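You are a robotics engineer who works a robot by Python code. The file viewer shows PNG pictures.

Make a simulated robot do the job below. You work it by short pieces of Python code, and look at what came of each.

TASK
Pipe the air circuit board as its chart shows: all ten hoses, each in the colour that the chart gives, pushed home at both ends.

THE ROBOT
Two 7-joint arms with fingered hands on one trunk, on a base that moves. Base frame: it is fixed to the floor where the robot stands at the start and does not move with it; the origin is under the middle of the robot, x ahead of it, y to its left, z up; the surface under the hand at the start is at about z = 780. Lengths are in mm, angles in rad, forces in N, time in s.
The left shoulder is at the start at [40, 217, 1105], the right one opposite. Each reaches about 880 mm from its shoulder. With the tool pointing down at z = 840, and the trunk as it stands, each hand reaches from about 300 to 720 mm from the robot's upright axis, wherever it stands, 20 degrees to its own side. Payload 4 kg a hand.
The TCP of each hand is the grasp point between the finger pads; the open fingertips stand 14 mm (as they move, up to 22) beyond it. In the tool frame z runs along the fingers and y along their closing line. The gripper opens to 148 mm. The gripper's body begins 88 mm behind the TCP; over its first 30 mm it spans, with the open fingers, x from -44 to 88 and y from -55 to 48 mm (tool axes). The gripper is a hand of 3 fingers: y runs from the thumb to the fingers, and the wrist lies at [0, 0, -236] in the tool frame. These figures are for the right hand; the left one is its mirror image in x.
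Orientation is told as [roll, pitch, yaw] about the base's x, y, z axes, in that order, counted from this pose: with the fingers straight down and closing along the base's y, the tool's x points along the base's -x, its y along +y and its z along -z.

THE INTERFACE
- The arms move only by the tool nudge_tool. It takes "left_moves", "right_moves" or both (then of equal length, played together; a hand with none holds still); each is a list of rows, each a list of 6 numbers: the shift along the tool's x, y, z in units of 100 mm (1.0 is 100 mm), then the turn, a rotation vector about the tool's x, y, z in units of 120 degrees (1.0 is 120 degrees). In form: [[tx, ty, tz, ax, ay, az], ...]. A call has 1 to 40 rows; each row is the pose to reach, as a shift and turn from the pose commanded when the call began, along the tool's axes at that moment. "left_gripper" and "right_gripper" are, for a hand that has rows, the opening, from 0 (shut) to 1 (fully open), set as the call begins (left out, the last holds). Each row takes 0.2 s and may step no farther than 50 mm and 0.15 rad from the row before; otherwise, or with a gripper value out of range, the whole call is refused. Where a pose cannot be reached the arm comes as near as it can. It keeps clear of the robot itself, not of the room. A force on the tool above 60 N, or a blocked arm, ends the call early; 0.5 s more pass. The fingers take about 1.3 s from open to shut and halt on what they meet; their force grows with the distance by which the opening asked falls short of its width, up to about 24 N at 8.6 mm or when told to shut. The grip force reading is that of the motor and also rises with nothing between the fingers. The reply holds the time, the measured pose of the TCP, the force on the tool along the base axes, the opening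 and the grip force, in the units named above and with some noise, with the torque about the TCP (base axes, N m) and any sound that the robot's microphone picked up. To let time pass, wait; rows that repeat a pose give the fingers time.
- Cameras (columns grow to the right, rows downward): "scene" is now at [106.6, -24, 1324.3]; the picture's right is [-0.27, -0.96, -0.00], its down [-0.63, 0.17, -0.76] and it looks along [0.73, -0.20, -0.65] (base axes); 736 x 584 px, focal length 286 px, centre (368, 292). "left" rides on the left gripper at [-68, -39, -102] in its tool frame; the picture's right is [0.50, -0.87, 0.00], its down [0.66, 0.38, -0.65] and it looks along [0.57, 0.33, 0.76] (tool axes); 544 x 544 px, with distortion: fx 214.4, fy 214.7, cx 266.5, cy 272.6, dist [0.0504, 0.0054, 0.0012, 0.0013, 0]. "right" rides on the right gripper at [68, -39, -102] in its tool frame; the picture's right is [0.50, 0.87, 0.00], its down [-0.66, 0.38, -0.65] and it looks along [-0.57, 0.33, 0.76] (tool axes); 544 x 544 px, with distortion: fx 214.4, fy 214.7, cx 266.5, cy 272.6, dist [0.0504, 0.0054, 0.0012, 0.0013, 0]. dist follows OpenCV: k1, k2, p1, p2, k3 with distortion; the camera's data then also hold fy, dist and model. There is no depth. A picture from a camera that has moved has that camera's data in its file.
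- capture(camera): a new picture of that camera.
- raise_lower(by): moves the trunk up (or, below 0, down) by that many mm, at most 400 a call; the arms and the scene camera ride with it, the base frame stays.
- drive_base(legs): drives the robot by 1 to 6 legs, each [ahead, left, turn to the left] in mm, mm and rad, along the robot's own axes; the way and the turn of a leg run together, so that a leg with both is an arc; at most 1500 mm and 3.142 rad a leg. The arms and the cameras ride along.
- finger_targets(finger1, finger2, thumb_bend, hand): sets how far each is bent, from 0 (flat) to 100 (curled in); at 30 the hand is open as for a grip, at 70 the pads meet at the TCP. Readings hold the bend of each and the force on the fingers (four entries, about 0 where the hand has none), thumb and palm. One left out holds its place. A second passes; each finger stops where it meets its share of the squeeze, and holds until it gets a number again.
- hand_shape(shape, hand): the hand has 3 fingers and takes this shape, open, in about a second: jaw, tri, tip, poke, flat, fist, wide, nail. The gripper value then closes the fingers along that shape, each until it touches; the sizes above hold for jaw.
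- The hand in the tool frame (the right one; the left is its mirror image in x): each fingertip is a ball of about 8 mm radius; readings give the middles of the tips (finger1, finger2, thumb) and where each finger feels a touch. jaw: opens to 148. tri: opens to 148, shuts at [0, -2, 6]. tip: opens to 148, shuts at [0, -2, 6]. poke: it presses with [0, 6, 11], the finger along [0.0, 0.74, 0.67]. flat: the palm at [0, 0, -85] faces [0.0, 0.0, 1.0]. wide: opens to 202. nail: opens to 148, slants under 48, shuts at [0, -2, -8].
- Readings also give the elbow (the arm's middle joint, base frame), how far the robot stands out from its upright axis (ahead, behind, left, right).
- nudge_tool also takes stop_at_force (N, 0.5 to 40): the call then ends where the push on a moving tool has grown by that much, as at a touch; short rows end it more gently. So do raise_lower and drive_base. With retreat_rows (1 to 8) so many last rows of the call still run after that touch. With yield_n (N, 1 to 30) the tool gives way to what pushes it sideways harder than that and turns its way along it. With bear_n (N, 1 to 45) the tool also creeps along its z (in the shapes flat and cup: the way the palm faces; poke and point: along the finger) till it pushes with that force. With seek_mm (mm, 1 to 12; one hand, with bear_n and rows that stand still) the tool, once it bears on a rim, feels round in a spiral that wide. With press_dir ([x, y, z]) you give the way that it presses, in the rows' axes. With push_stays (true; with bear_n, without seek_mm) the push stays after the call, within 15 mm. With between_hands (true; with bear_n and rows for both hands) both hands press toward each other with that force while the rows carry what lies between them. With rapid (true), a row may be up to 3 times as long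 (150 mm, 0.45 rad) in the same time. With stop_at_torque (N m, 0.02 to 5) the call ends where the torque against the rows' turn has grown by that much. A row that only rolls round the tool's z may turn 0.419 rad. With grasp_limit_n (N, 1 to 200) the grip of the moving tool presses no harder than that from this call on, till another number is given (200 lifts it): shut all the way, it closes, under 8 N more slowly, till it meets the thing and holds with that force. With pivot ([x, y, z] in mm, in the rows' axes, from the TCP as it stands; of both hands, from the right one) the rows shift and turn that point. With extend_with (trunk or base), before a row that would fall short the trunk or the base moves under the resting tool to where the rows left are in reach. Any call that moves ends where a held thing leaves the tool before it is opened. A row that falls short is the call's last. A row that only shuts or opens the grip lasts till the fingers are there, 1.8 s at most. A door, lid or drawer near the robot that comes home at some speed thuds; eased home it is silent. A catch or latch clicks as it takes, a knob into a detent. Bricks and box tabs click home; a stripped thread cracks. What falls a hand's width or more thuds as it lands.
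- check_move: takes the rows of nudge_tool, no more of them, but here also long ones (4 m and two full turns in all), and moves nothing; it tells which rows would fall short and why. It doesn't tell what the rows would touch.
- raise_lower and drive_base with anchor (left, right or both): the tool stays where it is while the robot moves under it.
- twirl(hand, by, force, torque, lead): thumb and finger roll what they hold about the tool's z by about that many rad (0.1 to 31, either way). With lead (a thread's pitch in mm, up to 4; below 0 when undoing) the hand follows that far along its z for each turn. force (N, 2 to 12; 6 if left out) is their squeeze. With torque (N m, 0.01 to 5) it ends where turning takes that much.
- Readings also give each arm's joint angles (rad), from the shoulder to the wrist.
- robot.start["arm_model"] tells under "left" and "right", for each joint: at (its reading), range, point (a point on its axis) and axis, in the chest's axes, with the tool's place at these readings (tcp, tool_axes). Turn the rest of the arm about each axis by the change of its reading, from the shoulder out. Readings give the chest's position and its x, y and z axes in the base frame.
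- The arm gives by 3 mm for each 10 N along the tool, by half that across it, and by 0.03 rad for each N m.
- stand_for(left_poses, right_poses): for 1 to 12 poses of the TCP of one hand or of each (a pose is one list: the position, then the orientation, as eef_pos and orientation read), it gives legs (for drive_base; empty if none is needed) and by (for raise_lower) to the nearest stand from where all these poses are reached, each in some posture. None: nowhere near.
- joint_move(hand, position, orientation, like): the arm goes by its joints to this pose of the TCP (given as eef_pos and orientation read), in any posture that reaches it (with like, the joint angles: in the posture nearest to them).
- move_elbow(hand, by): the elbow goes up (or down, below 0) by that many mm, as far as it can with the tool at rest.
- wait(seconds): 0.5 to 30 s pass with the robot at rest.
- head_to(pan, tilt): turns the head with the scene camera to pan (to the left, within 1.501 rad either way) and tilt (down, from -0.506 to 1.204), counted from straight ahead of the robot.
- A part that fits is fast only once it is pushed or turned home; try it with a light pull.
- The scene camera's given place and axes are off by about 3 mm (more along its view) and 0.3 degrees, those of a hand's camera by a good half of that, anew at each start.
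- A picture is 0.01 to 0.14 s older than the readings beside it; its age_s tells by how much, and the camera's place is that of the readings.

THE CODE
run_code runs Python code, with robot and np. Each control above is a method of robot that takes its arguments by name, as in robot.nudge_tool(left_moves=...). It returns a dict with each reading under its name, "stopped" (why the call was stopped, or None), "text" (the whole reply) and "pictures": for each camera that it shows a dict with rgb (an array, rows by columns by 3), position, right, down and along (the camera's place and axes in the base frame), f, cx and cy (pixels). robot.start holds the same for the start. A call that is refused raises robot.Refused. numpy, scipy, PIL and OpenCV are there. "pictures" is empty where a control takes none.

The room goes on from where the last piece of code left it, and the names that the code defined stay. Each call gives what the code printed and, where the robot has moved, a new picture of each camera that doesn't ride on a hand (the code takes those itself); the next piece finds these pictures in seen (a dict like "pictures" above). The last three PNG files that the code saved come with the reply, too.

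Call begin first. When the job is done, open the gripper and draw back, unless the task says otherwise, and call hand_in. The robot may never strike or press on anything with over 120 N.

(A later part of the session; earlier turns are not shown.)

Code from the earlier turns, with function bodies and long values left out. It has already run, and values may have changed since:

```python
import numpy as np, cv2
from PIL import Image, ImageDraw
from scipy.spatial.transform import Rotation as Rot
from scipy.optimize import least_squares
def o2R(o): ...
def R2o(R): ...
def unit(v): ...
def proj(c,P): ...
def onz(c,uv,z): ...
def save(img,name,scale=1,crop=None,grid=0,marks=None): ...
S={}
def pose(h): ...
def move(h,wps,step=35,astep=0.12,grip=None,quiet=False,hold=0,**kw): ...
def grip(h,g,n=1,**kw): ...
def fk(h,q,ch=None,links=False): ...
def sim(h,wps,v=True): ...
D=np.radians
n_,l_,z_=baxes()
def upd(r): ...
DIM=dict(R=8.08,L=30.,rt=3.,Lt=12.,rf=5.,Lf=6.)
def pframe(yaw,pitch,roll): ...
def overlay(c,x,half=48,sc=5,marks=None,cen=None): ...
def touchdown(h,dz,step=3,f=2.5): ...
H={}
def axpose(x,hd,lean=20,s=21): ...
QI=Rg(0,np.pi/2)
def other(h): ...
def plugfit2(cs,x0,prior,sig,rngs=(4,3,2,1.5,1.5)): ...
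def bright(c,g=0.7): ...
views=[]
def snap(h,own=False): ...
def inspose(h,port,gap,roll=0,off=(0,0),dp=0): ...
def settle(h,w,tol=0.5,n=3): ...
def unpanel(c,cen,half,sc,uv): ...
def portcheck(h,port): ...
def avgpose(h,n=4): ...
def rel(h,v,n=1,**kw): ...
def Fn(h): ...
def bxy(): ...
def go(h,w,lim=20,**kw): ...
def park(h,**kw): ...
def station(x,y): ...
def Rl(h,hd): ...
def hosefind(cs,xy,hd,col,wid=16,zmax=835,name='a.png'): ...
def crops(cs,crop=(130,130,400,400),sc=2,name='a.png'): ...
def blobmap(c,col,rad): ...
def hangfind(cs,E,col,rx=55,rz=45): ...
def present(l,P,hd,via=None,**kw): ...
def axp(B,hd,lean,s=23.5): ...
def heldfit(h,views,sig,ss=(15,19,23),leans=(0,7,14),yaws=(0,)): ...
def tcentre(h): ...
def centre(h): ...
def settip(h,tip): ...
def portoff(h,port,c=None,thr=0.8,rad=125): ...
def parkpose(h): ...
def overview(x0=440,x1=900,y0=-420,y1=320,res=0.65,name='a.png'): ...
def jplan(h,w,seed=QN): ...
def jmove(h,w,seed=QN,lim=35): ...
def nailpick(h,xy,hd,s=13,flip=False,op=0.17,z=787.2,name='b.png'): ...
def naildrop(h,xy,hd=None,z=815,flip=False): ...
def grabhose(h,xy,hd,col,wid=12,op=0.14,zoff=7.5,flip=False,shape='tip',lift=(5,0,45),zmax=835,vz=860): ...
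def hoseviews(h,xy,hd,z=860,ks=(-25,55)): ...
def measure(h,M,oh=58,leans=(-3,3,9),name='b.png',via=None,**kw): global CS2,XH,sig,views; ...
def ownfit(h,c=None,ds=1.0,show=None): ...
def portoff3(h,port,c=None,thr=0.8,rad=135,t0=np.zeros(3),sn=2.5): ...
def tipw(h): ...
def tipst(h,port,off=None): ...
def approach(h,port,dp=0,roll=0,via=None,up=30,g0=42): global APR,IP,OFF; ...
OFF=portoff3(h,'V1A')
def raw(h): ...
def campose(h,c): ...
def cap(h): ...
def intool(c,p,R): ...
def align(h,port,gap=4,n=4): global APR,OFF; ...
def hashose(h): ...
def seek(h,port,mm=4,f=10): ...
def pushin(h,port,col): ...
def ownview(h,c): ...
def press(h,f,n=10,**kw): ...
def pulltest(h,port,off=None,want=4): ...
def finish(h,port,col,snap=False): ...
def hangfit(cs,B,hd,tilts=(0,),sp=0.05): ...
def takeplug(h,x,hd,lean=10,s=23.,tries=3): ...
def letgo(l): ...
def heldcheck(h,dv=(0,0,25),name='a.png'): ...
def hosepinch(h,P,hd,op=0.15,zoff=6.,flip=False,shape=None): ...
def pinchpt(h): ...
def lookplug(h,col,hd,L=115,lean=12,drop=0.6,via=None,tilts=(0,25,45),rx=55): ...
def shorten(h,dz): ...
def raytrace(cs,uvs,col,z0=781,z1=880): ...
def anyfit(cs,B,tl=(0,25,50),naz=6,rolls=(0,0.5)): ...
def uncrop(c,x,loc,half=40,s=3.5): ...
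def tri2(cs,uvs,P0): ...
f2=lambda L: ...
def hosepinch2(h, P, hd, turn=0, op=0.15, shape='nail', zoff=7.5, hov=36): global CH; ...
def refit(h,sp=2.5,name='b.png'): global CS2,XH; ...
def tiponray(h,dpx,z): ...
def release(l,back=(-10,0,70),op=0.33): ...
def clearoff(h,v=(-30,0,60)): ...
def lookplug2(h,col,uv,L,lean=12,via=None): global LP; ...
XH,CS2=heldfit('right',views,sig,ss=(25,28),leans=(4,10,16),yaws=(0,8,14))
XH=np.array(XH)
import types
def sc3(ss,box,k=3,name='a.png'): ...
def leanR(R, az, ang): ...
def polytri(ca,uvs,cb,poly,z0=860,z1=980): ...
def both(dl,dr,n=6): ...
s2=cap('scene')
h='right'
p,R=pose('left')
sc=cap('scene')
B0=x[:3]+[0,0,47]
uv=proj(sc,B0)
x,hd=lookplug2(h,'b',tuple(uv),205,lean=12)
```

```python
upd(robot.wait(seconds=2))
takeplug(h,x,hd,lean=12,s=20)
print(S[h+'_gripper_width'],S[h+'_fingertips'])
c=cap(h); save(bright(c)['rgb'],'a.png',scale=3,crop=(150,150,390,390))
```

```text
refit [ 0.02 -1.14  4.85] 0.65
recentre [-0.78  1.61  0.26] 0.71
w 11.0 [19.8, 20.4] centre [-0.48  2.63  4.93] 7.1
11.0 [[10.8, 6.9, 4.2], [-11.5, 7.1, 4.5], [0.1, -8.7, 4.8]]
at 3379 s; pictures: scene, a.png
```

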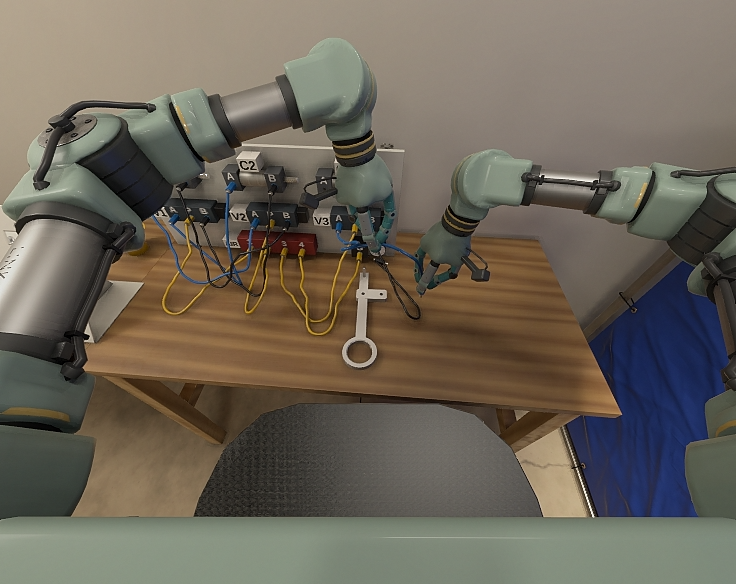

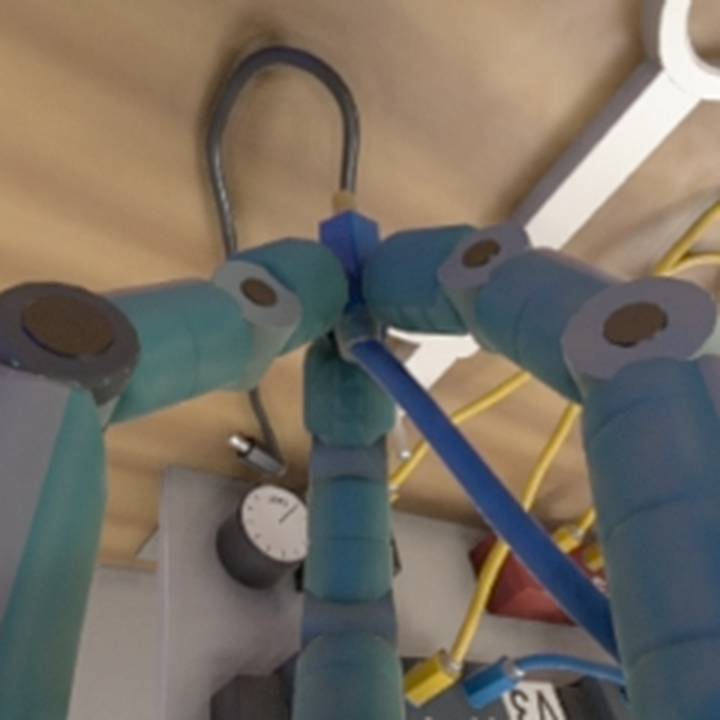

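```python
p,R=pose('left'); move('left',(p+[0,10,-35],R),step=8,quiet=True)
release('left',(-10,50,70),op=0.36)
p,R=pose('left'); go('left',(p+[-40,60,20],R))
p,R=pose(h); go(h,(p+[10,20,60],R),step=12)
upd(robot.wait(seconds=0.5)); s3=cap('scene'); save(bright(s3)['rgb'],'a.png',scale=4,crop=(280,190,500,360),grid=20)
c=cap(h); save(bright(c)['rgb'],'c.png',scale=3,crop=(150,150,390,390)); print(S[h+'_gripper_width'],S[h+'_fingertips'])
```

```text
11.0 [[10.8, 6.9, 4.2], [-11.5, 7.1, 4.5], [0.1, -8.7, 4.8]]
at 3391 s; pictures: scene, a.png, c.png
```

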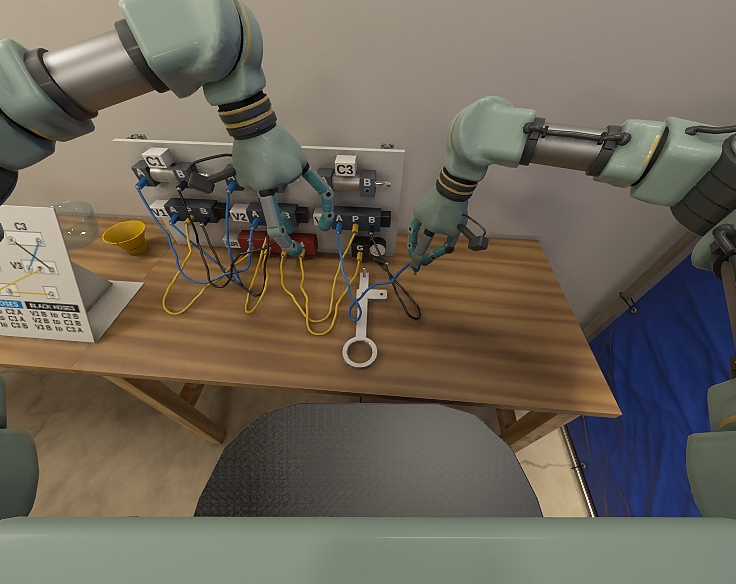

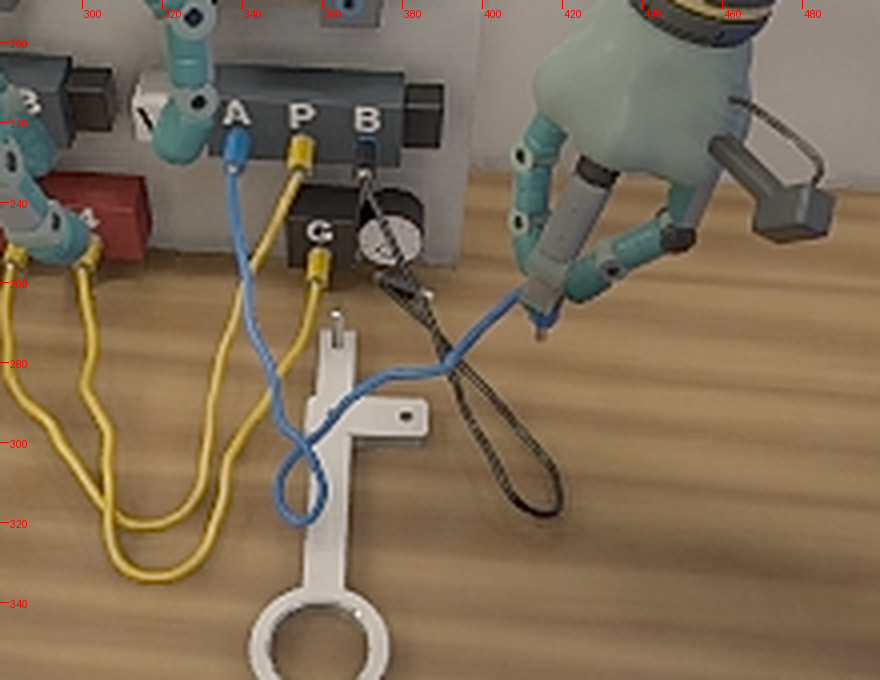

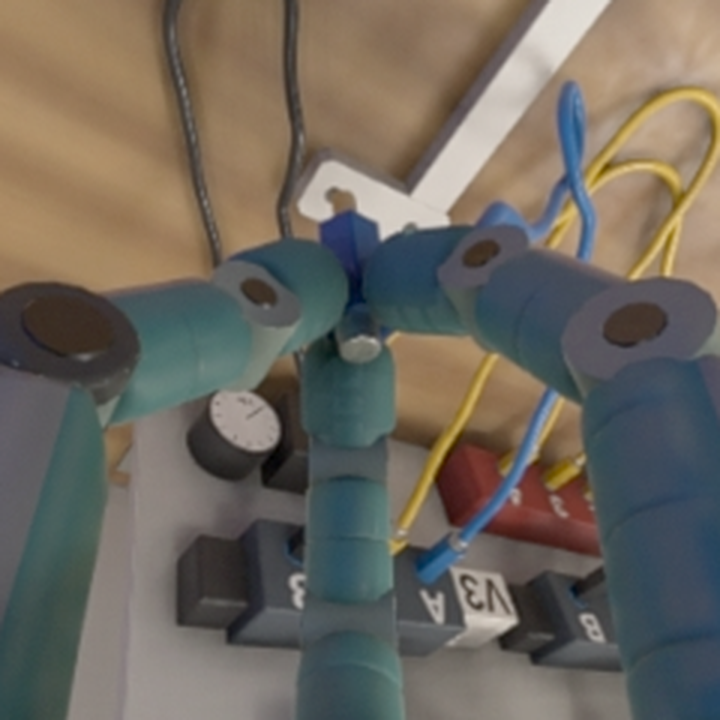

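```python
park('left')
measure(h,(680,-360,965),oh=50,leans=(0,6,12)); print(S[h+'_gripper_width'],S[h+'_fingertips'])
```

```text
top [(np.float64(0.39), [0.2, -4.3, 41.3]), (np.float64(0.39), [0.8, -1.8, 31.4]), (np.float64(0.39), [0.6, -4.1, 32.2])]
held: s 24.8 yaw -1.1 pitch 8.7 score 0.38 shifts [ 0.49  0.56  0.12 -0.67 -0.1  -0.  ] tip [ 0.36 -4.15 41.72]
left [1.176, 0.881, -1.325, 2.068, 0.997, -0.641, 1.489]
10.9 [[10.9, 6.9, 4.6], [-10.6, 5.8, 5.2], [0.1, -8.7, 4.8]]
at 3416 s; pictures: scene, b.png
```

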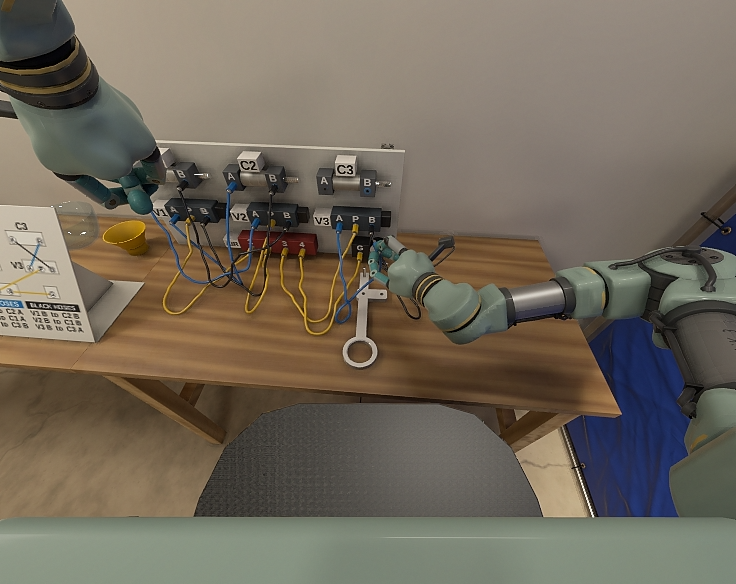

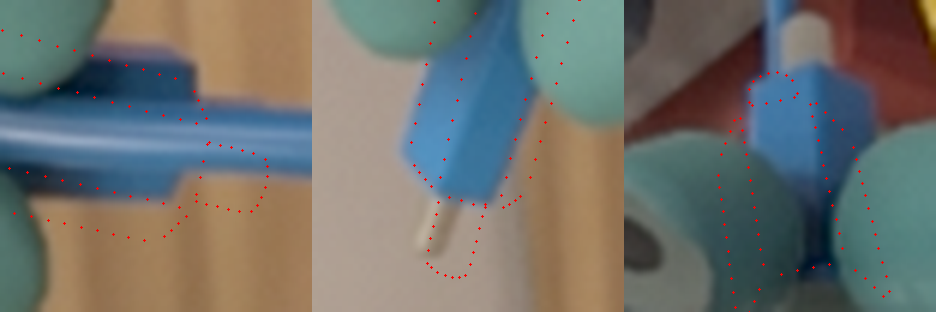

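```python
print(XH,QI,len(views),[type(v) for v in views])
Image.fromarray(np.hstack([overlay(bright(c),XH,55,4,cen=XH[:3]-4*pframe(*XH[3:6])[:,0]) for c in CS2])).save('a.png')
for c in CS2: print(c['position'],proj(c,XH[:3]-4*pframe(*XH[3:6])[:,0]))
print(H[h],centre(h))
```

```text
[29.86 -0.14  2.35 -0.02  0.15 -0.16  0.49  0.56  0.12 -0.67 -0.1  -0.  ] [[ 0. -0.  1.]
 [-1.  0.  0.]
 [ 0. -1. -0.]] 3 [<class 'dict'>, <class 'dict'>, <class 'dict'>]
[ -42.6   -18.95 -179.14] [288.78 125.01]
[-58.49 159.97  67.49] [257.77 149.57]
[-102.6   -67.53   38.23] [262.78 235.14]
(array([ 0.14, -2.35, 29.86]), array([ 0.02, -0.15,  0.99])) [-0.21  1.67  5.4 ]
at 3416 s; pictures: a.png
```

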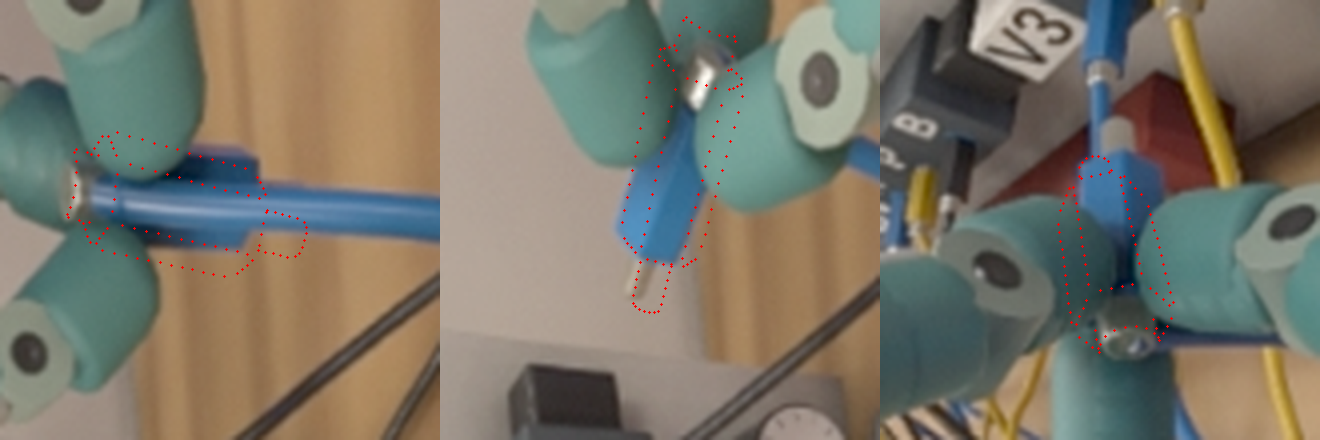

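```python
cen=XH[:3]-4*pframe(*XH[3:6])[:,0]; C0=[proj(c,cen) for c in CS2]
def U(i,x,y): return np.round(C0[i])+np.array([x-440*i,y])/4-55
def tri3(obs,P0):
    f=lambda P:np.concatenate([proj(CS2[i],P)-uv for i,uv in obs]); r=least_squares(f,P0); return r.x,np.round(r.fun,1)
T,e=tri3([(1,U(1,633,295)),(2,U(2,1116,130))],cen); print('tip',QI.T@T,e)
F_,e=tri3([(0,U(0,252,197)),(1,U(1,650,248)),(2,U(2,1120,175))],cen); print('front',QI.T@F_,e)
J,e=tri3([(0,U(0,82,192)),(1,U(1,703,75)),(2,U(2,1130,342))],cen); print('joint',QI.T@J,e)
a=unit(T-J); print(QI.T@a,np.linalg.norm(T-J),DIM)
```

```text
tip [ 7.86 -2.84 45.5 ] [ 0.1 -0.  -0.1 -0.1]
front [ 4.92 -1.51 32.69] [ 2.5  0.1 -0.3 -1.8 -1.4  1.2]
joint [-1.71  3.98  0.5 ] [ 2.3  2.1  1.5 -3.4 -1.4 -2.4]
[ 0.21 -0.15  0.97] 46.512689202689685 {'R': 7.95, 'L': 29.2, 'rt': 3.0, 'Lt': 12.0, 'rf': 4.5, 'Lf': 6.0}
at 3416 s; pictures: none, as the robot has not moved
```

```python
XH=np.array(XH); XH[:3]=T-12*a; XH[3]=-0.21; XH[4]=0.15
refit(h,sp=2.5)
```

```text
top [(0.51, [8.8, -4.3, 43.3]), (0.5, [8.9, -4.4, 43.9]), (0.46, [7.4, -3.7, 45.6]), (0.43, [6.8, -2.9, 44.0])]
yaw -9.4 pitch 9.8 shifts [ 0.66 -0.52  0.35 -0.35 -0.12  0.09] tip [ 8.79 -4.32 43.27] centre [-0.21  1.67  5.4 ]
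at 3416 s; pictures: b.png
```

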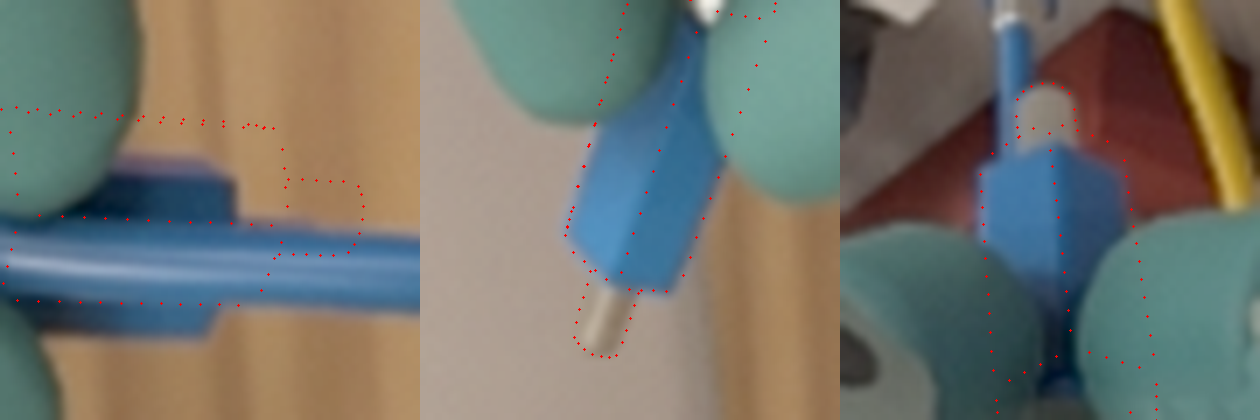

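```python
print(S[h+'_gripper_force'],S[h+'_finger forces'])
def alignR(R0,a_tool):
    v=R0@a_tool; t=np.array([0,0,-1.]); ax=np.cross(v,t); return Rot.from_rotvec(unit(ax)*np.arcsin(np.linalg.norm(ax))).as_matrix()@R0
R0=axp(np.array([580,-400,850.]),D(-110),12)[1]
a1=unit(np.array([0.19,-0.16,0.97])); tip1=np.array([8.3,-3.8,44.])
R1=alignR(R0,a1); G=np.array([575,-405,780.])
w1=(G+[0,0,25]-R1@tip1,R1)
sim(h,[(np.array([630,-400,960.]),R1),w1])
go(h,[(np.array([630,-400,960.]),R1),(w1[0]+[0,0,60],R1),w1],step=15,astep=0.08)
upd(robot.wait(seconds=0.5)); s3=cap('scene'); save(bright(s3)['rgb'],'a.png',scale=4,crop=(300,220,500,390),grid=20)
c=cap(h); save(bright(c)['rgb'],'c.png',scale=3,crop=(150,150,390,390),marks=[proj(c,pose(h)[0]+pose(h)[1]@tip1)]); print(S[h+'_gripper_width'],S[h+'_fingertips'])
```

```text
23.6 [19.3, 18.4, 0.0, 0.1, 19.5, 0.0]
sim q [ 1.33  0.52 -1.54  2.03  1.67 -1.78  0.82] err [0.01 0.  ] {'board': 168, 'chart': 648, 'table': 131, 'tarp': 352, 'wall': 345, 'arm': 233}
right p [ 617.  -432.7  833.6] o [0.081, -0.591, -0.27] F [-0.2, -0.4, 1.3] w 10.8 gf 16.4 | right joints allow a turn about the tool's z of: [2.793, -4.014]
Traceback (most recent call last):
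  File "code312", line 9, in <module>
    go(h,[(np.array([630,-400,960.]),R1),(w1[0]+[0,0,60],R1),w1],step=15,astep=0.08)
    ~~^^^^^^^^^^^^^^^^^^^^^^^^^^^^^^^^^^^^^^^^^^^^^^^^^^^^^^^^^^^^^^^^^^^^^^^^^^^^^^
RuntimeError: fell short
at 3424 s; pictures: scene
```

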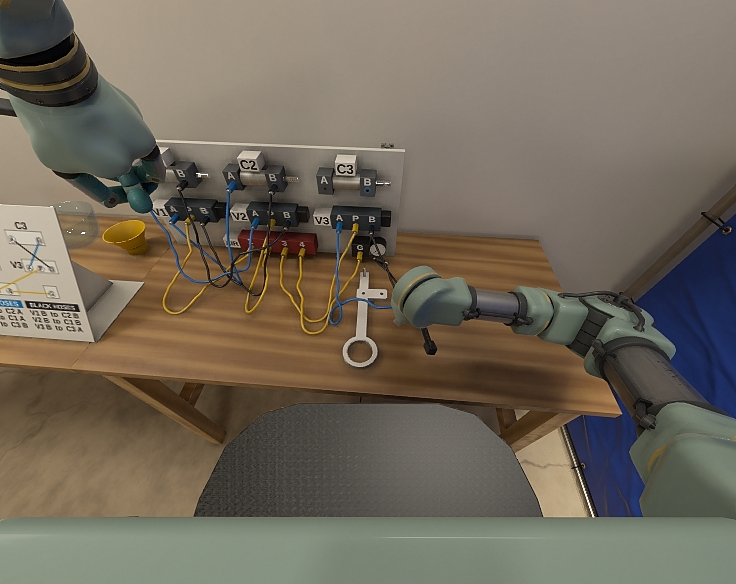

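```python
print(w1[0],R2o(R1)); print(S.get('text','')[:1500])
upd(robot.wait(seconds=0.5)); print(pose(h)[0],S[h+'_orientation'],S[h+'_joint angles'],S[h+'_gripper_width'],S[h+'_gripper_force'],S[h+'_fingertips'],S[h+'_ft_force'])
c=cap(h); save(bright(c)['rgb'],'c.png',scale=2,marks=[proj(c,pose(h)[0]+pose(h)[1]@tip1)])
```

```text
[ 573.65 -408.14  849.81] [-0.11 -0.16  0.01]
t: 3424.4
left_eef_pos: [521.9, -57.1, 1171.7]
left_orientation: [-0.438, 0.005, 2.188]
left_ft_force: [0.5, -0.5, -0.2]
left_torque: [-0.03, 0.02, -0.01]
left_gripper_width: 0.0
left_gripper_force: 0.0
left_shape: fist
left_bend: [87.0, 96.0, 100.0]
left_finger forces: [0.0, 0.1, 0.1, 0.0, 0.0, 0.0]
left_fingertips: [[15.1, -10.3, -18.4], [-15.7, -22.8, -37.3], [0.1, 33.1, -37.5]]
left_joint angles: [2.32, 0.867, -1.669, 2.154, 2.66, -2.318, -0.445]
left_elbow: [342.0, 142.9, 1332.4]
right_eef_pos: [617.0, -432.7, 833.6]
right_orientation: [0.081, -0.591, -0.27]
right_ft_force: [-0.2, -0.4, 1.3]
right_torque: [0.0, 0.01, -0.02]
right_gripper_width: 10.8
right_gripper_force: 16.4
right_shape: tip
right_bend: [69.0, 69.0, 68.0]
right_finger forces: [13.5, 8.7, 0.1, 0.0, 13.3, 0.0]
right_fingertips: [[10.9, 6.9, 4.6], [-10.1, 4.4, 3.9], [0.1, -8.7, 4.8]]
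right_touch: [[6.1, 3.1, 4.5], [-7.1, 4.3, 8.6], [0.3, -5.3, 5.4]]
right_joint angles: [1.068, 0.482, -1.396, 2.089, 1.302, -2.173, 0.864]
right_elbow: [449.1, -694.0, 1000.2]
right joints allow a turn about the tool's z of: [2.793, -4.014]
trunk travel left (down, up): [-330.0, 175.0]
robot x, y, heading: [104.2, -333.8, -0.005]
stands out: [541.0, 276.0, 543.0, 424.0]
chest position: [112.3, -331.6, 1157.4]
chest axes: [[1.0, -0.0029, -0.004], [0.0029, 1.0, -0.0006], [0.004, 0.0006, 1.0]]
head pan, tilt: [0.0, 0.85]
[ 616.9 -432.8  833.4] [0.081, -0.591, -0.27] [1.068, 0.482, -1.396, 2.089, 1.3, -2.173, 0.864] 10.8 16.9 [[10.9, 6.9, 4.6], [-10.1, 4.4, 3.9], [0.1, -8.7, 4.8]] [0.5, -1.0, 0.7]
at 3425 s; pictures: scene, c.png
```

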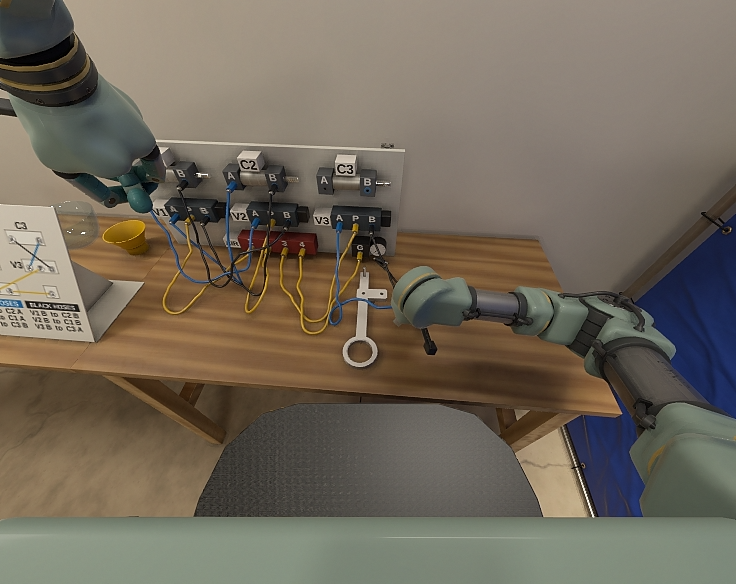

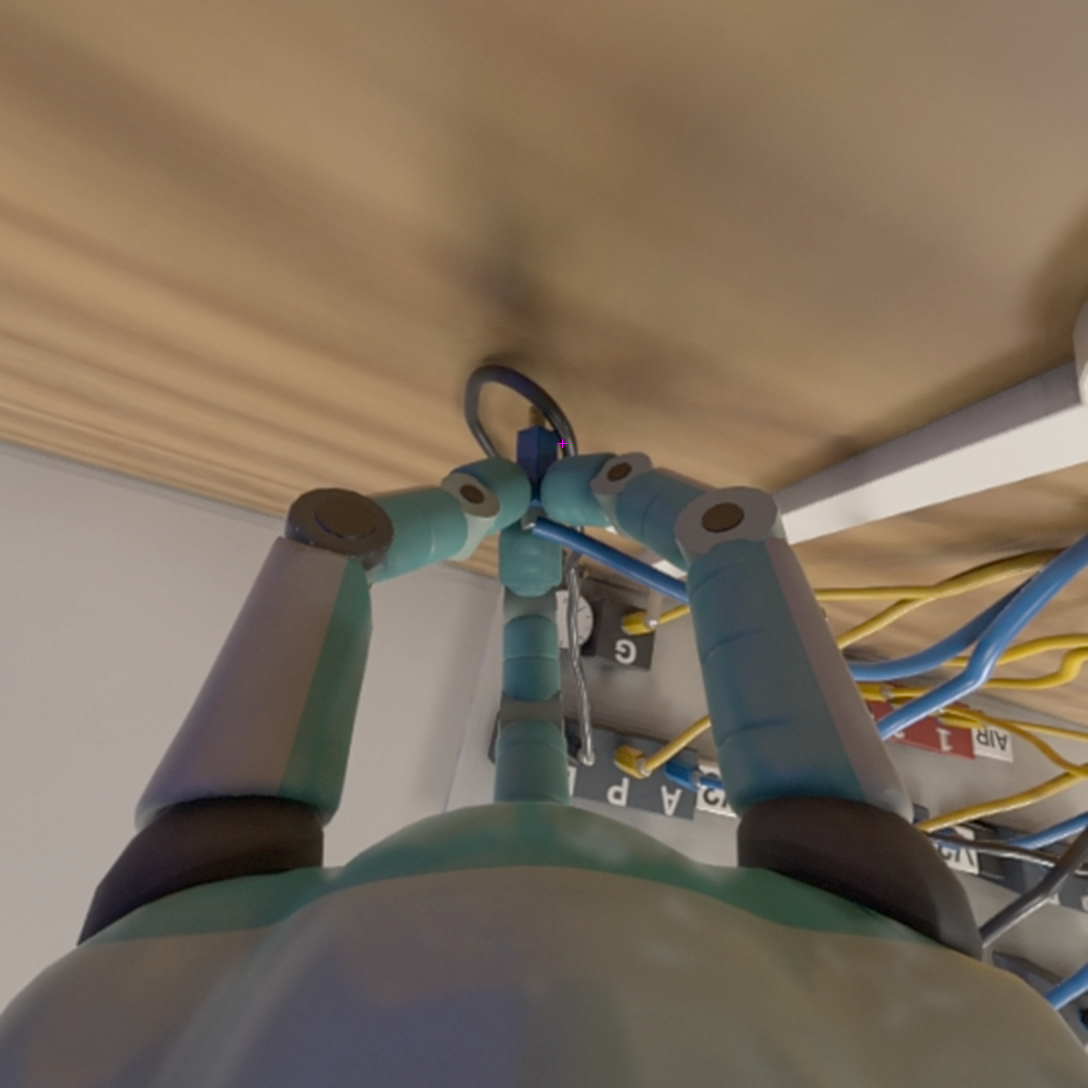

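```python
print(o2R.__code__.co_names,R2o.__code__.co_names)
used=set()
def names(co):
    s=set(co.co_names)
    for k_ in co.co_consts:
        if hasattr(k_,'co_names'): s|=names(k_)
    return s
for n,f_ in list(globals().items()):
    if isinstance(f_,types.FunctionType) and f_.__module__ in (None,'__main__',o2R.__module__): used|=names(f_.__code__)
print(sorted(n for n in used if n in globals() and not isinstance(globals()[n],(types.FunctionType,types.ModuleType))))
R0=np.diag([-1.,1,-1])
c=cap(h); p,R=pose(h); print(R.T@(c['position']-p), proj(c,p+R@tip1))
```

```text
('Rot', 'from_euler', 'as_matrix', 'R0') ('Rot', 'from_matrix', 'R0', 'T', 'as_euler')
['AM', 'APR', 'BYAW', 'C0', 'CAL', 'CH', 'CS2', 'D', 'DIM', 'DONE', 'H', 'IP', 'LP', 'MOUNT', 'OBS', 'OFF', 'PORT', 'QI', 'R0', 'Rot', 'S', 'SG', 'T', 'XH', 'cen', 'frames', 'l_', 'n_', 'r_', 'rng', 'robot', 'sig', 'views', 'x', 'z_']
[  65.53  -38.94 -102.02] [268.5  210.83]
at 3425 s; pictures: none, as the robot has not moved
```

```python
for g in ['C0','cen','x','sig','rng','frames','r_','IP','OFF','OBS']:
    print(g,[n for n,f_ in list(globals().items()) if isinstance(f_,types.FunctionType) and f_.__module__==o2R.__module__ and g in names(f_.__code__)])
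print(n_,l_,z_)
print(fk(h,np.array(S[h+'_joint angles']))[0],pose(h))
```

```text
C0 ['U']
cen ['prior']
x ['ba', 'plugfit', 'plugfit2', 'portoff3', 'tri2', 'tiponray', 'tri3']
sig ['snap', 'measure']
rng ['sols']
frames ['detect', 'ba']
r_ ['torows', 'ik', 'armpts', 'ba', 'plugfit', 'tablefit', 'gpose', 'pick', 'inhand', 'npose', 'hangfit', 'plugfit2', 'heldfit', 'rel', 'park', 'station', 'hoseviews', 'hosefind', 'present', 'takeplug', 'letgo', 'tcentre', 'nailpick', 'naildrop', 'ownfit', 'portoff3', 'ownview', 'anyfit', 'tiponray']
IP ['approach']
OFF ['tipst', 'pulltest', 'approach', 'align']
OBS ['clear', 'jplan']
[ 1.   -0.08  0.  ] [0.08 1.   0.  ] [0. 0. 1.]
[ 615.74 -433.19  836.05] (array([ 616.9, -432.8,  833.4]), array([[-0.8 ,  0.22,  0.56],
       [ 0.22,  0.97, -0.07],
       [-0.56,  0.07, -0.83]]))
at 3425 s; pictures: none, as the robot has not moved
```

```python
Rax=axp(np.array([580,-400,850.]),D(-110),12)[1]
tip1=np.array([9.5,-5.,44.]); a1=unit(tip1-np.array([-0.5,2.5,5]))
R1=alignR(Rax,a1); G0=np.array([575,-410,780.])
w1=(G0+[0,0,22]-R1@tip1,R1); p,R=pose(h)
go(h,[(p+[-20,5,20],R),(w1[0]+[0,0,15],R1),w1],step=10,astep=0.06)
upd(robot.wait(seconds=0.5)); s3=cap('scene'); save(bright(s3)['rgb'],'a.png',scale=6,crop=(350,260,470,370),grid=20,marks=[proj(s3,pose(h)[0]+pose(h)[1]@tip1)])
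c=cap(h); save(bright(c)['rgb'],'c.png',scale=4,crop=(190,170,350,310),marks=[proj(c,pose(h)[0]+pose(h)[1]@tip1)]); print(S[h+'_gripper_width'],S[h+'_gripper_force'],S[h+'_fingertips'])
```

```text
8.7 16.3 [[10.4, 7.3, 5.2], [-9.7, 5.6, 5.5], [0.1, -9.0, 4.5]]
at 3429 s; pictures: scene, a.png, c.png
```

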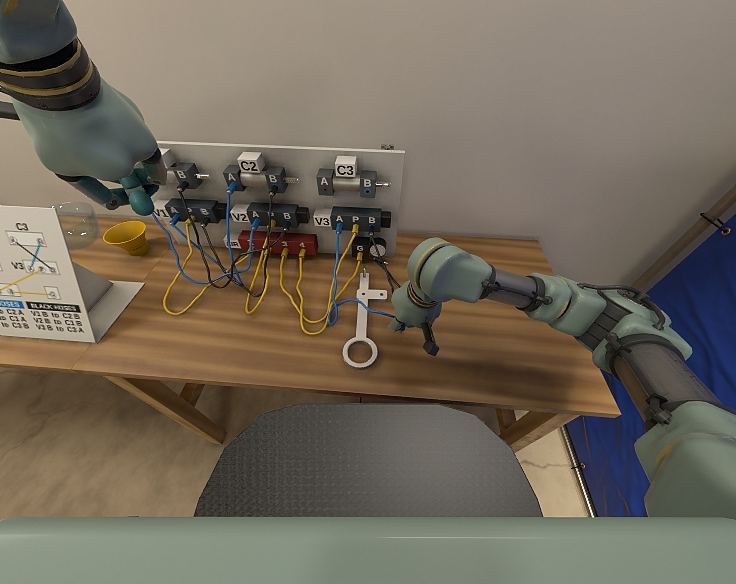

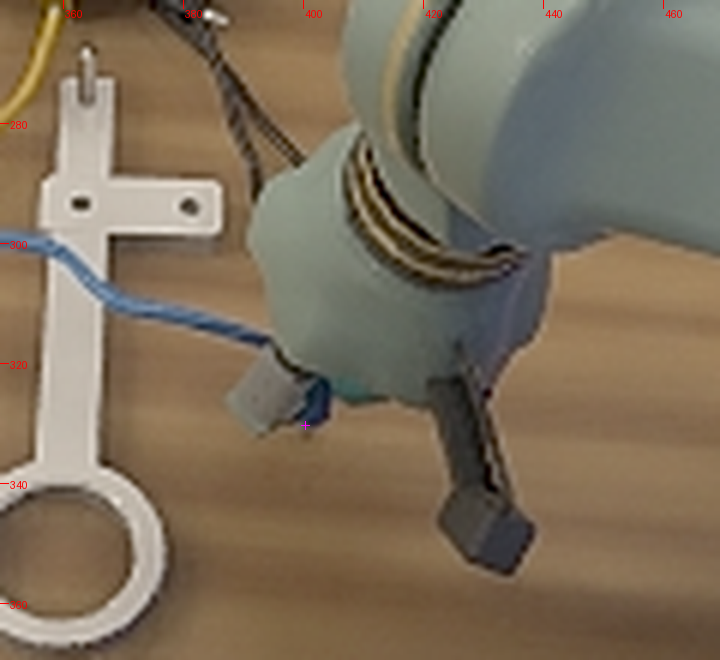

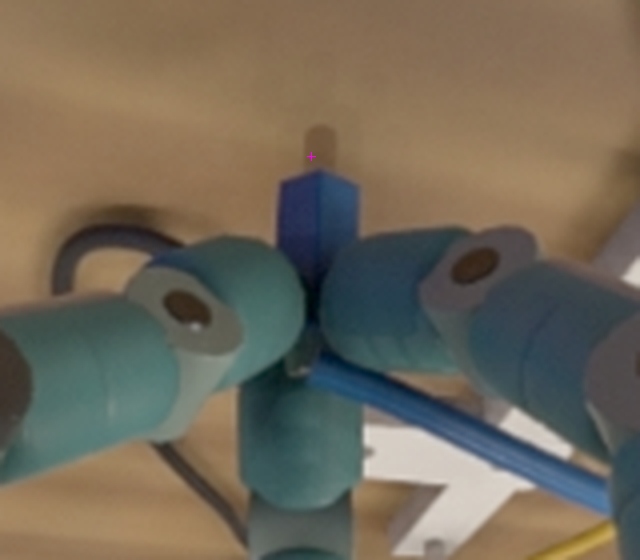

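```python
r=touchdown(h,26,step=2,f=1.5); upd(robot.wait(seconds=0.5)); p,R=pose(h); print(p,S[h+'_ft_force'],S[h+'_gripper_width'])
c=cap(h); s3=cap('scene')
tipw_=p+R@np.array([11,-4,47.]); print('tip est',tipw_)
save(bright(c)['rgb'],'c.png',scale=4,crop=(190,170,350,310),grid=10,marks=[proj(c,tipw_)])
save(bright(s3)['rgb'],'a.png',scale=8,crop=(370,300,440,360),grid=10,marks=[proj(s3,tipw_)])
```

```text
[ 574.6 -412.9  825.7] [0.3, -0.5, 1.2] 8.6
tip est [ 576.86 -408.56  777.51]
at 3432 s; pictures: scene, c.png, a.png
```

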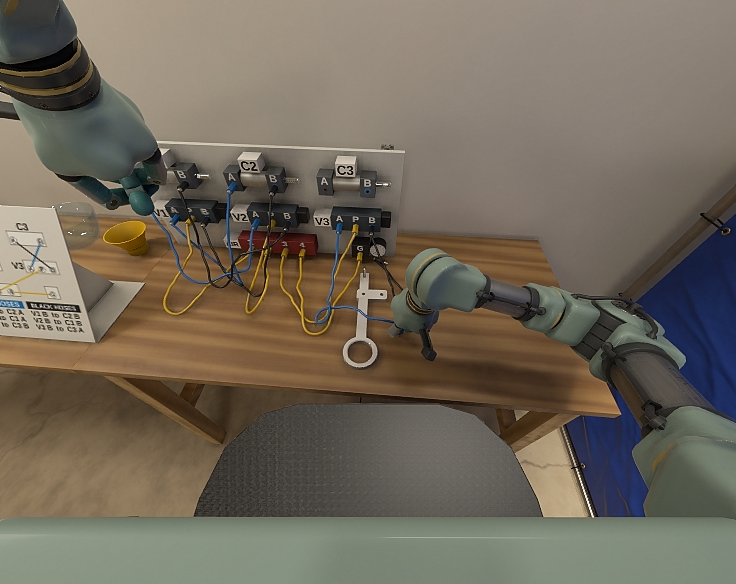

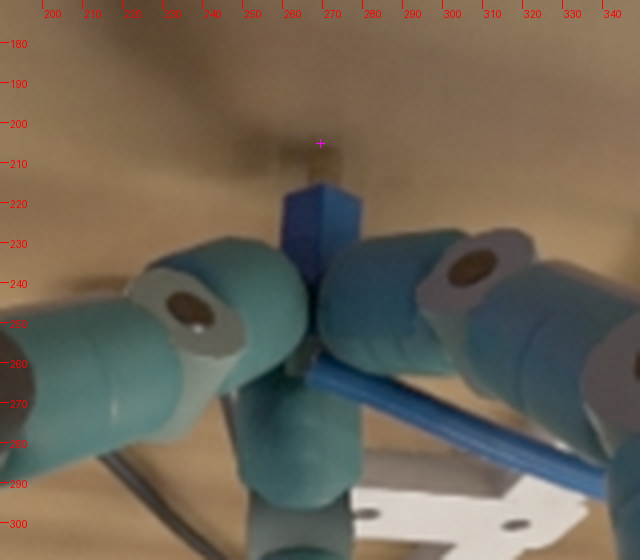

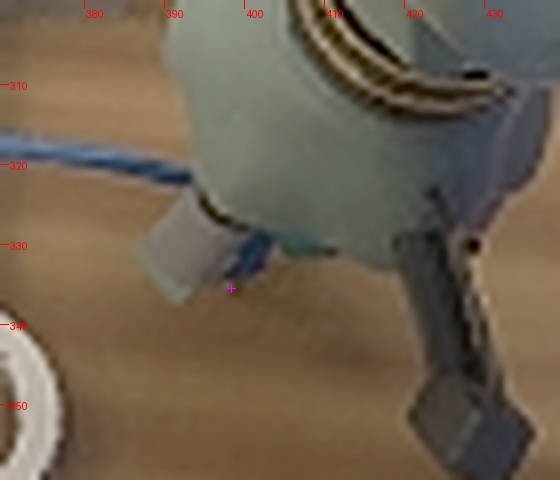

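```python
N=onz(c,(270,208),780.5); Cg=p+R@np.array([0.3,1.3,5]); axw=unit(N-Cg); print(N,R.T@(N-p),axw)
at=unit(np.array([0,-0.09,1.])); v=R@at; cr=np.cross(v,axw); ang=np.arcsin(np.linalg.norm(cr)); Rn=Rot.from_rotvec(unit(cr)*ang).as_matrix()@R; print(np.degrees(ang))
pn=N-Rn@np.array([0,-2.0,36.]); print(pn-p)
r=move(h,(pn,Rn),step=6,astep=0.13,grip=0.125,quiet=True,hold=1); print(r['stopped'],S[h+'_ft_force'],S[h+'_fingertips'])
c9=cap(h)
grip(h,0,n=4,grasp_limit_n=200); grip(h,0,n=2)
print(S[h+'_gripper_width'],S[h+'_gripper_force'],S[h+'_fingertips'],S[h+'_ft_force'])
c=cap(h)
Image.fromarray(np.hstack([bright(q)['rgb'][170:310,190:350] for q in (c9,c)])).resize((1280,560),Image.LANCZOS).save('b.png')
```

```text
[ 576.62 -408.46  780.5 ] [10.53 -3.44 44.09] [ 0.01  0.06 -1.  ]
14.674699995464001
[ 1.2   0.93 -9.32]
None [0.5, -0.7, 0.1] [[15.3, 8.5, 5.7], [-14.7, 8.6, 6.0], [0.0, -16.7, 6.0]]
9.8 23.9 [[10.3, 6.7, 6.0], [-10.8, 5.2, 5.0], [-0.1, -9.6, 5.6]] [-0.1, 0.6, 0.4]
at 3437 s; pictures: scene, b.png
```

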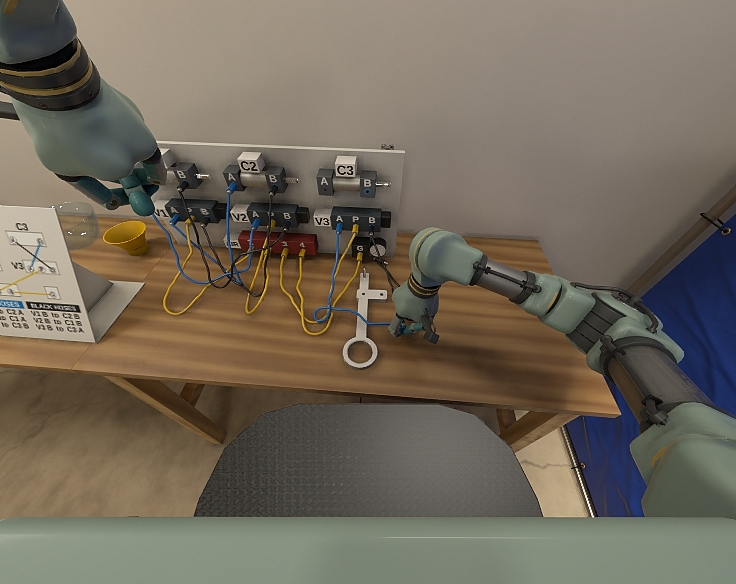

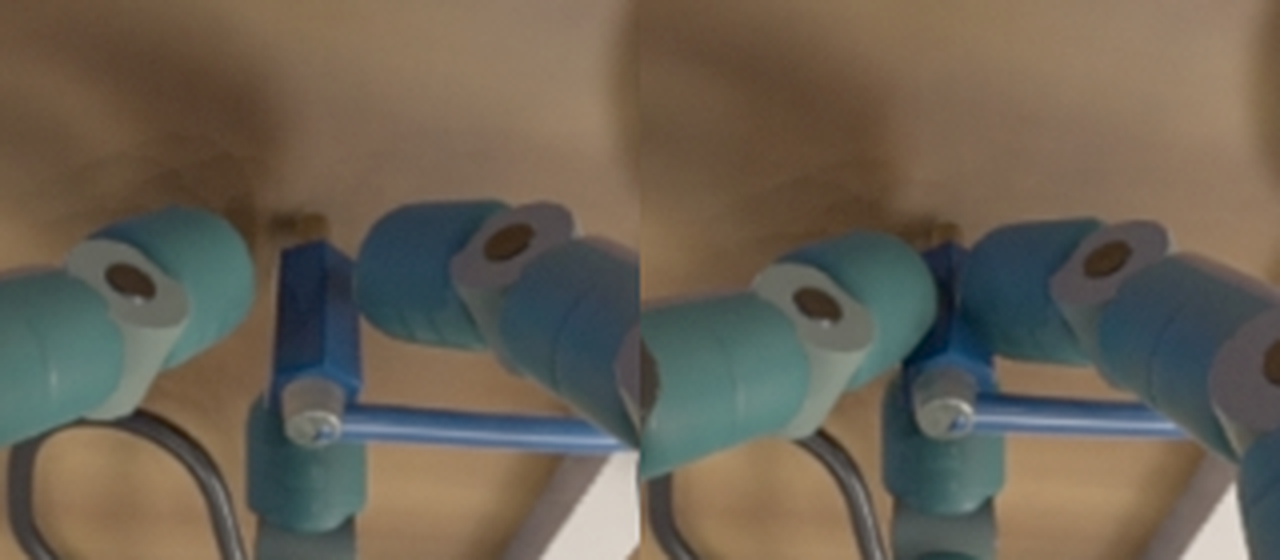

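```python
p,R=pose(h); go(h,[(p+[0,0,40],R),(np.array([630,-390,950.]),R)],step=12)
park('left')
measure(h,(680,-360,965),oh=50,leans=(0,6,12)); print(S[h+'_gripper_width'],S[h+'_gripper_force'],S[h+'_fingertips'])
```

```text
top [(np.float64(0.55), [0.2, -2.1, 32.8]), (np.float64(0.54), [-0.2, -4.8, 32.1]), (np.float64(0.5), [-0.3, 1.3, 32.0])]
held: s 15.9 yaw -0.7 pitch 6.1 score 0.49 shifts [-0.42  0.33 -0.77  0.34  0.23 -0.09] tip [ 0.16 -1.53 32.99]
left [1.222, 0.888, -1.393, 2.063, 0.953, -0.607, 1.531]
10.3 24.2 [[10.3, 6.7, 6.0], [-11.2, 7.1, 5.0], [-0.4, -10.0, 4.5]]
at 3464 s; pictures: scene, b.png
```

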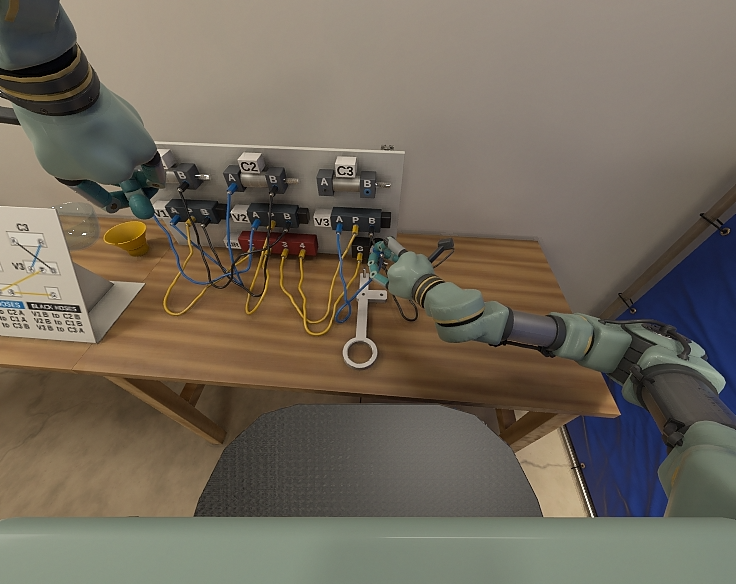

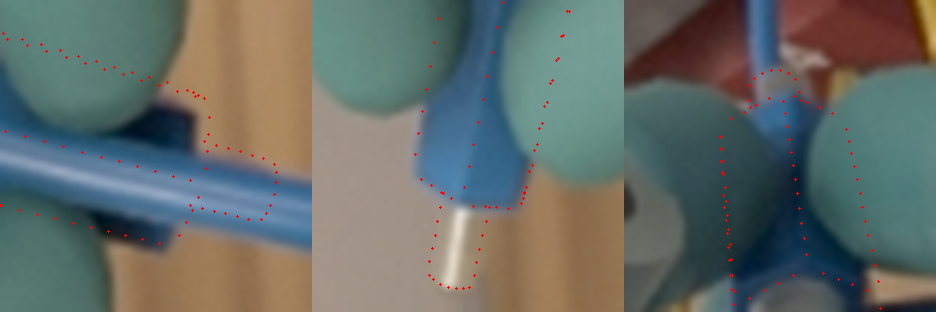

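```python
refit(h,sp=1.2)
station(122,-335)
port='C3B'; w0=inspose(h,port,45); print(w0[0])
approach(h,port,dp=0,up=10,via=[(np.array([700,-335,1020.]),w0[1])])
s3=cap('scene'); save(bright(s3)['rgb'],'a.png',scale=4,crop=(280,140,500,350))
c=cap(h); save(bright(c)['rgb'],'c.png',scale=3,crop=(140,120,400,380))
```

```text
top [(0.51, [-1.3, -2.3, 32.9]), (0.5, [-0.9, -2.1, 33.2]), (0.5, [-1.2, -0.4, 32.8]), (0.49, [0.3, -1.3, 33.1])]
yaw -0.7 pitch 5.1 shifts [-0.11  0.59 -0.14 -0.46 -0.01 -0.07] tip [-1.27 -2.27 32.92] centre [-0.44  1.52  5.  ]
base [ 120.9 -334.6] 0.006 
[ 743.75 -326.39 1016.36]
off3 n,l,z [ 0.   -0.26 -1.65] ['C3B'] res 0.0
no rings
  err n,l,z [-0.59  0.53  0.91]
no rings
  err n,l,z [ 0.08 -0.38 -0.19]
at 3475 s; pictures: scene, b.png, a.png, c.png
```

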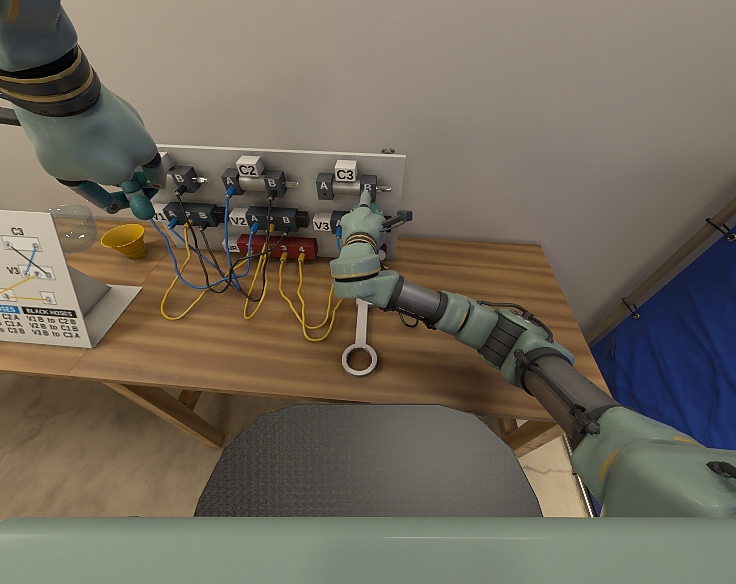

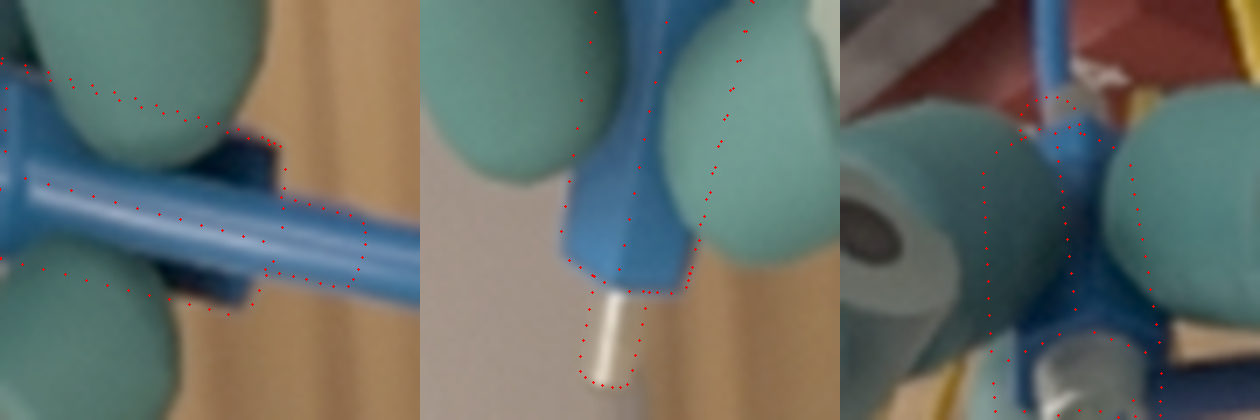

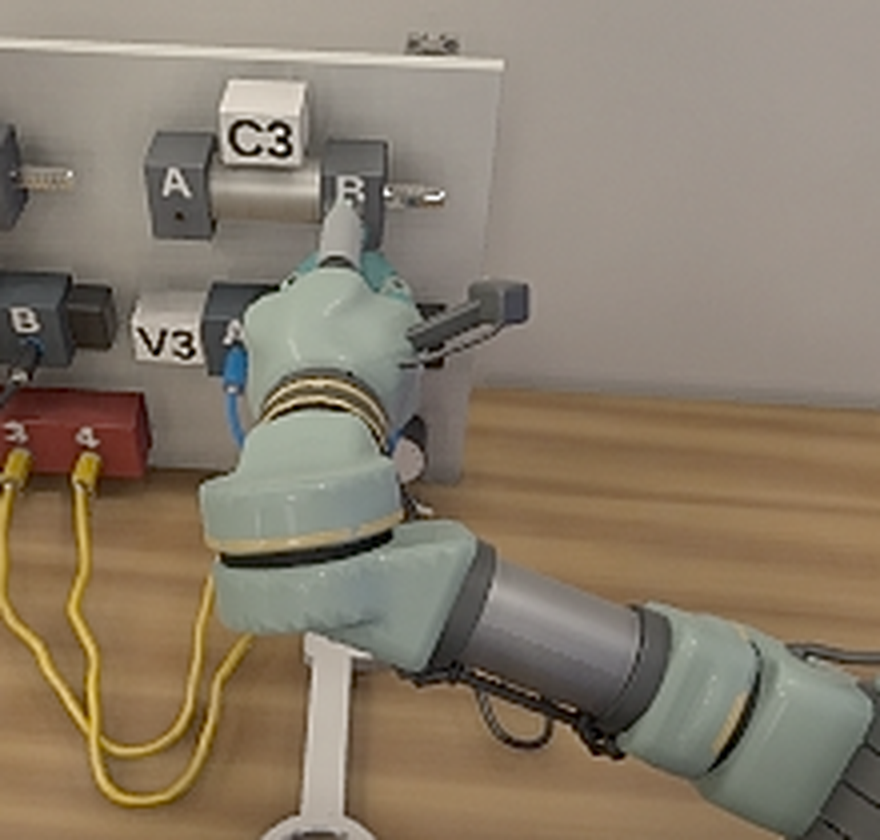

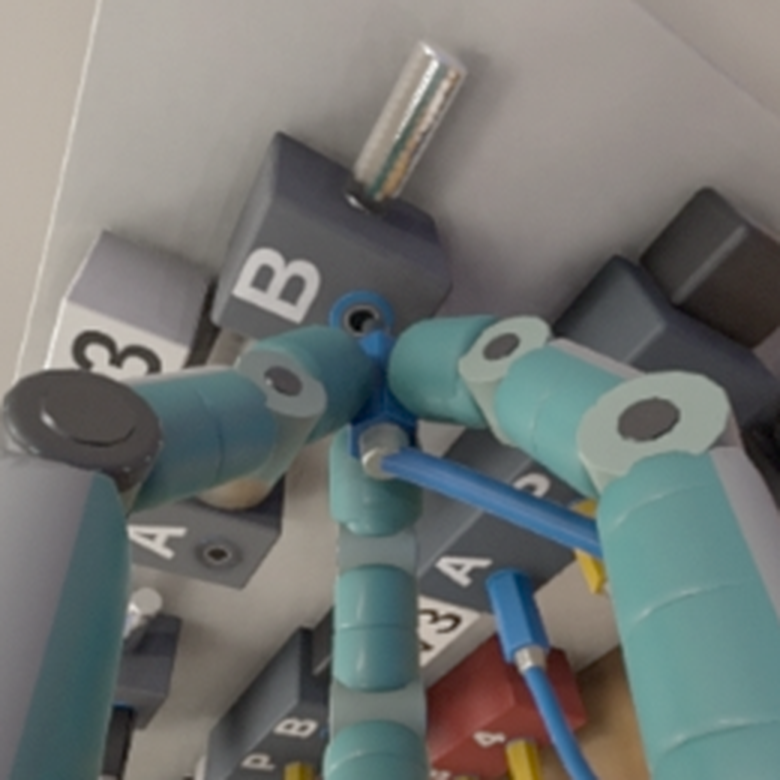

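```python
c=cap(h); tw=tipw(h); print(tw,OFF if not isinstance(OFF,dict) else OFF)
save(bright(c)['rgb'],'c.png',scale=12,crop=(235,205,295,260),grid=5,marks=[proj(c,tw),proj(c,tw+n_*4)])
print(proj(c,tw),proj(c,tw+n_*4),H[h])
```

```text
[ 817.01 -330.77 1014.08] [-0.02 -0.26 -1.65]
[261.86 231.23] [261.57 228.18] (array([-1.41, -1.21, 20.97]), array([ 0.01, -0.09,  1.  ]))
at 3475 s; pictures: c.png
```

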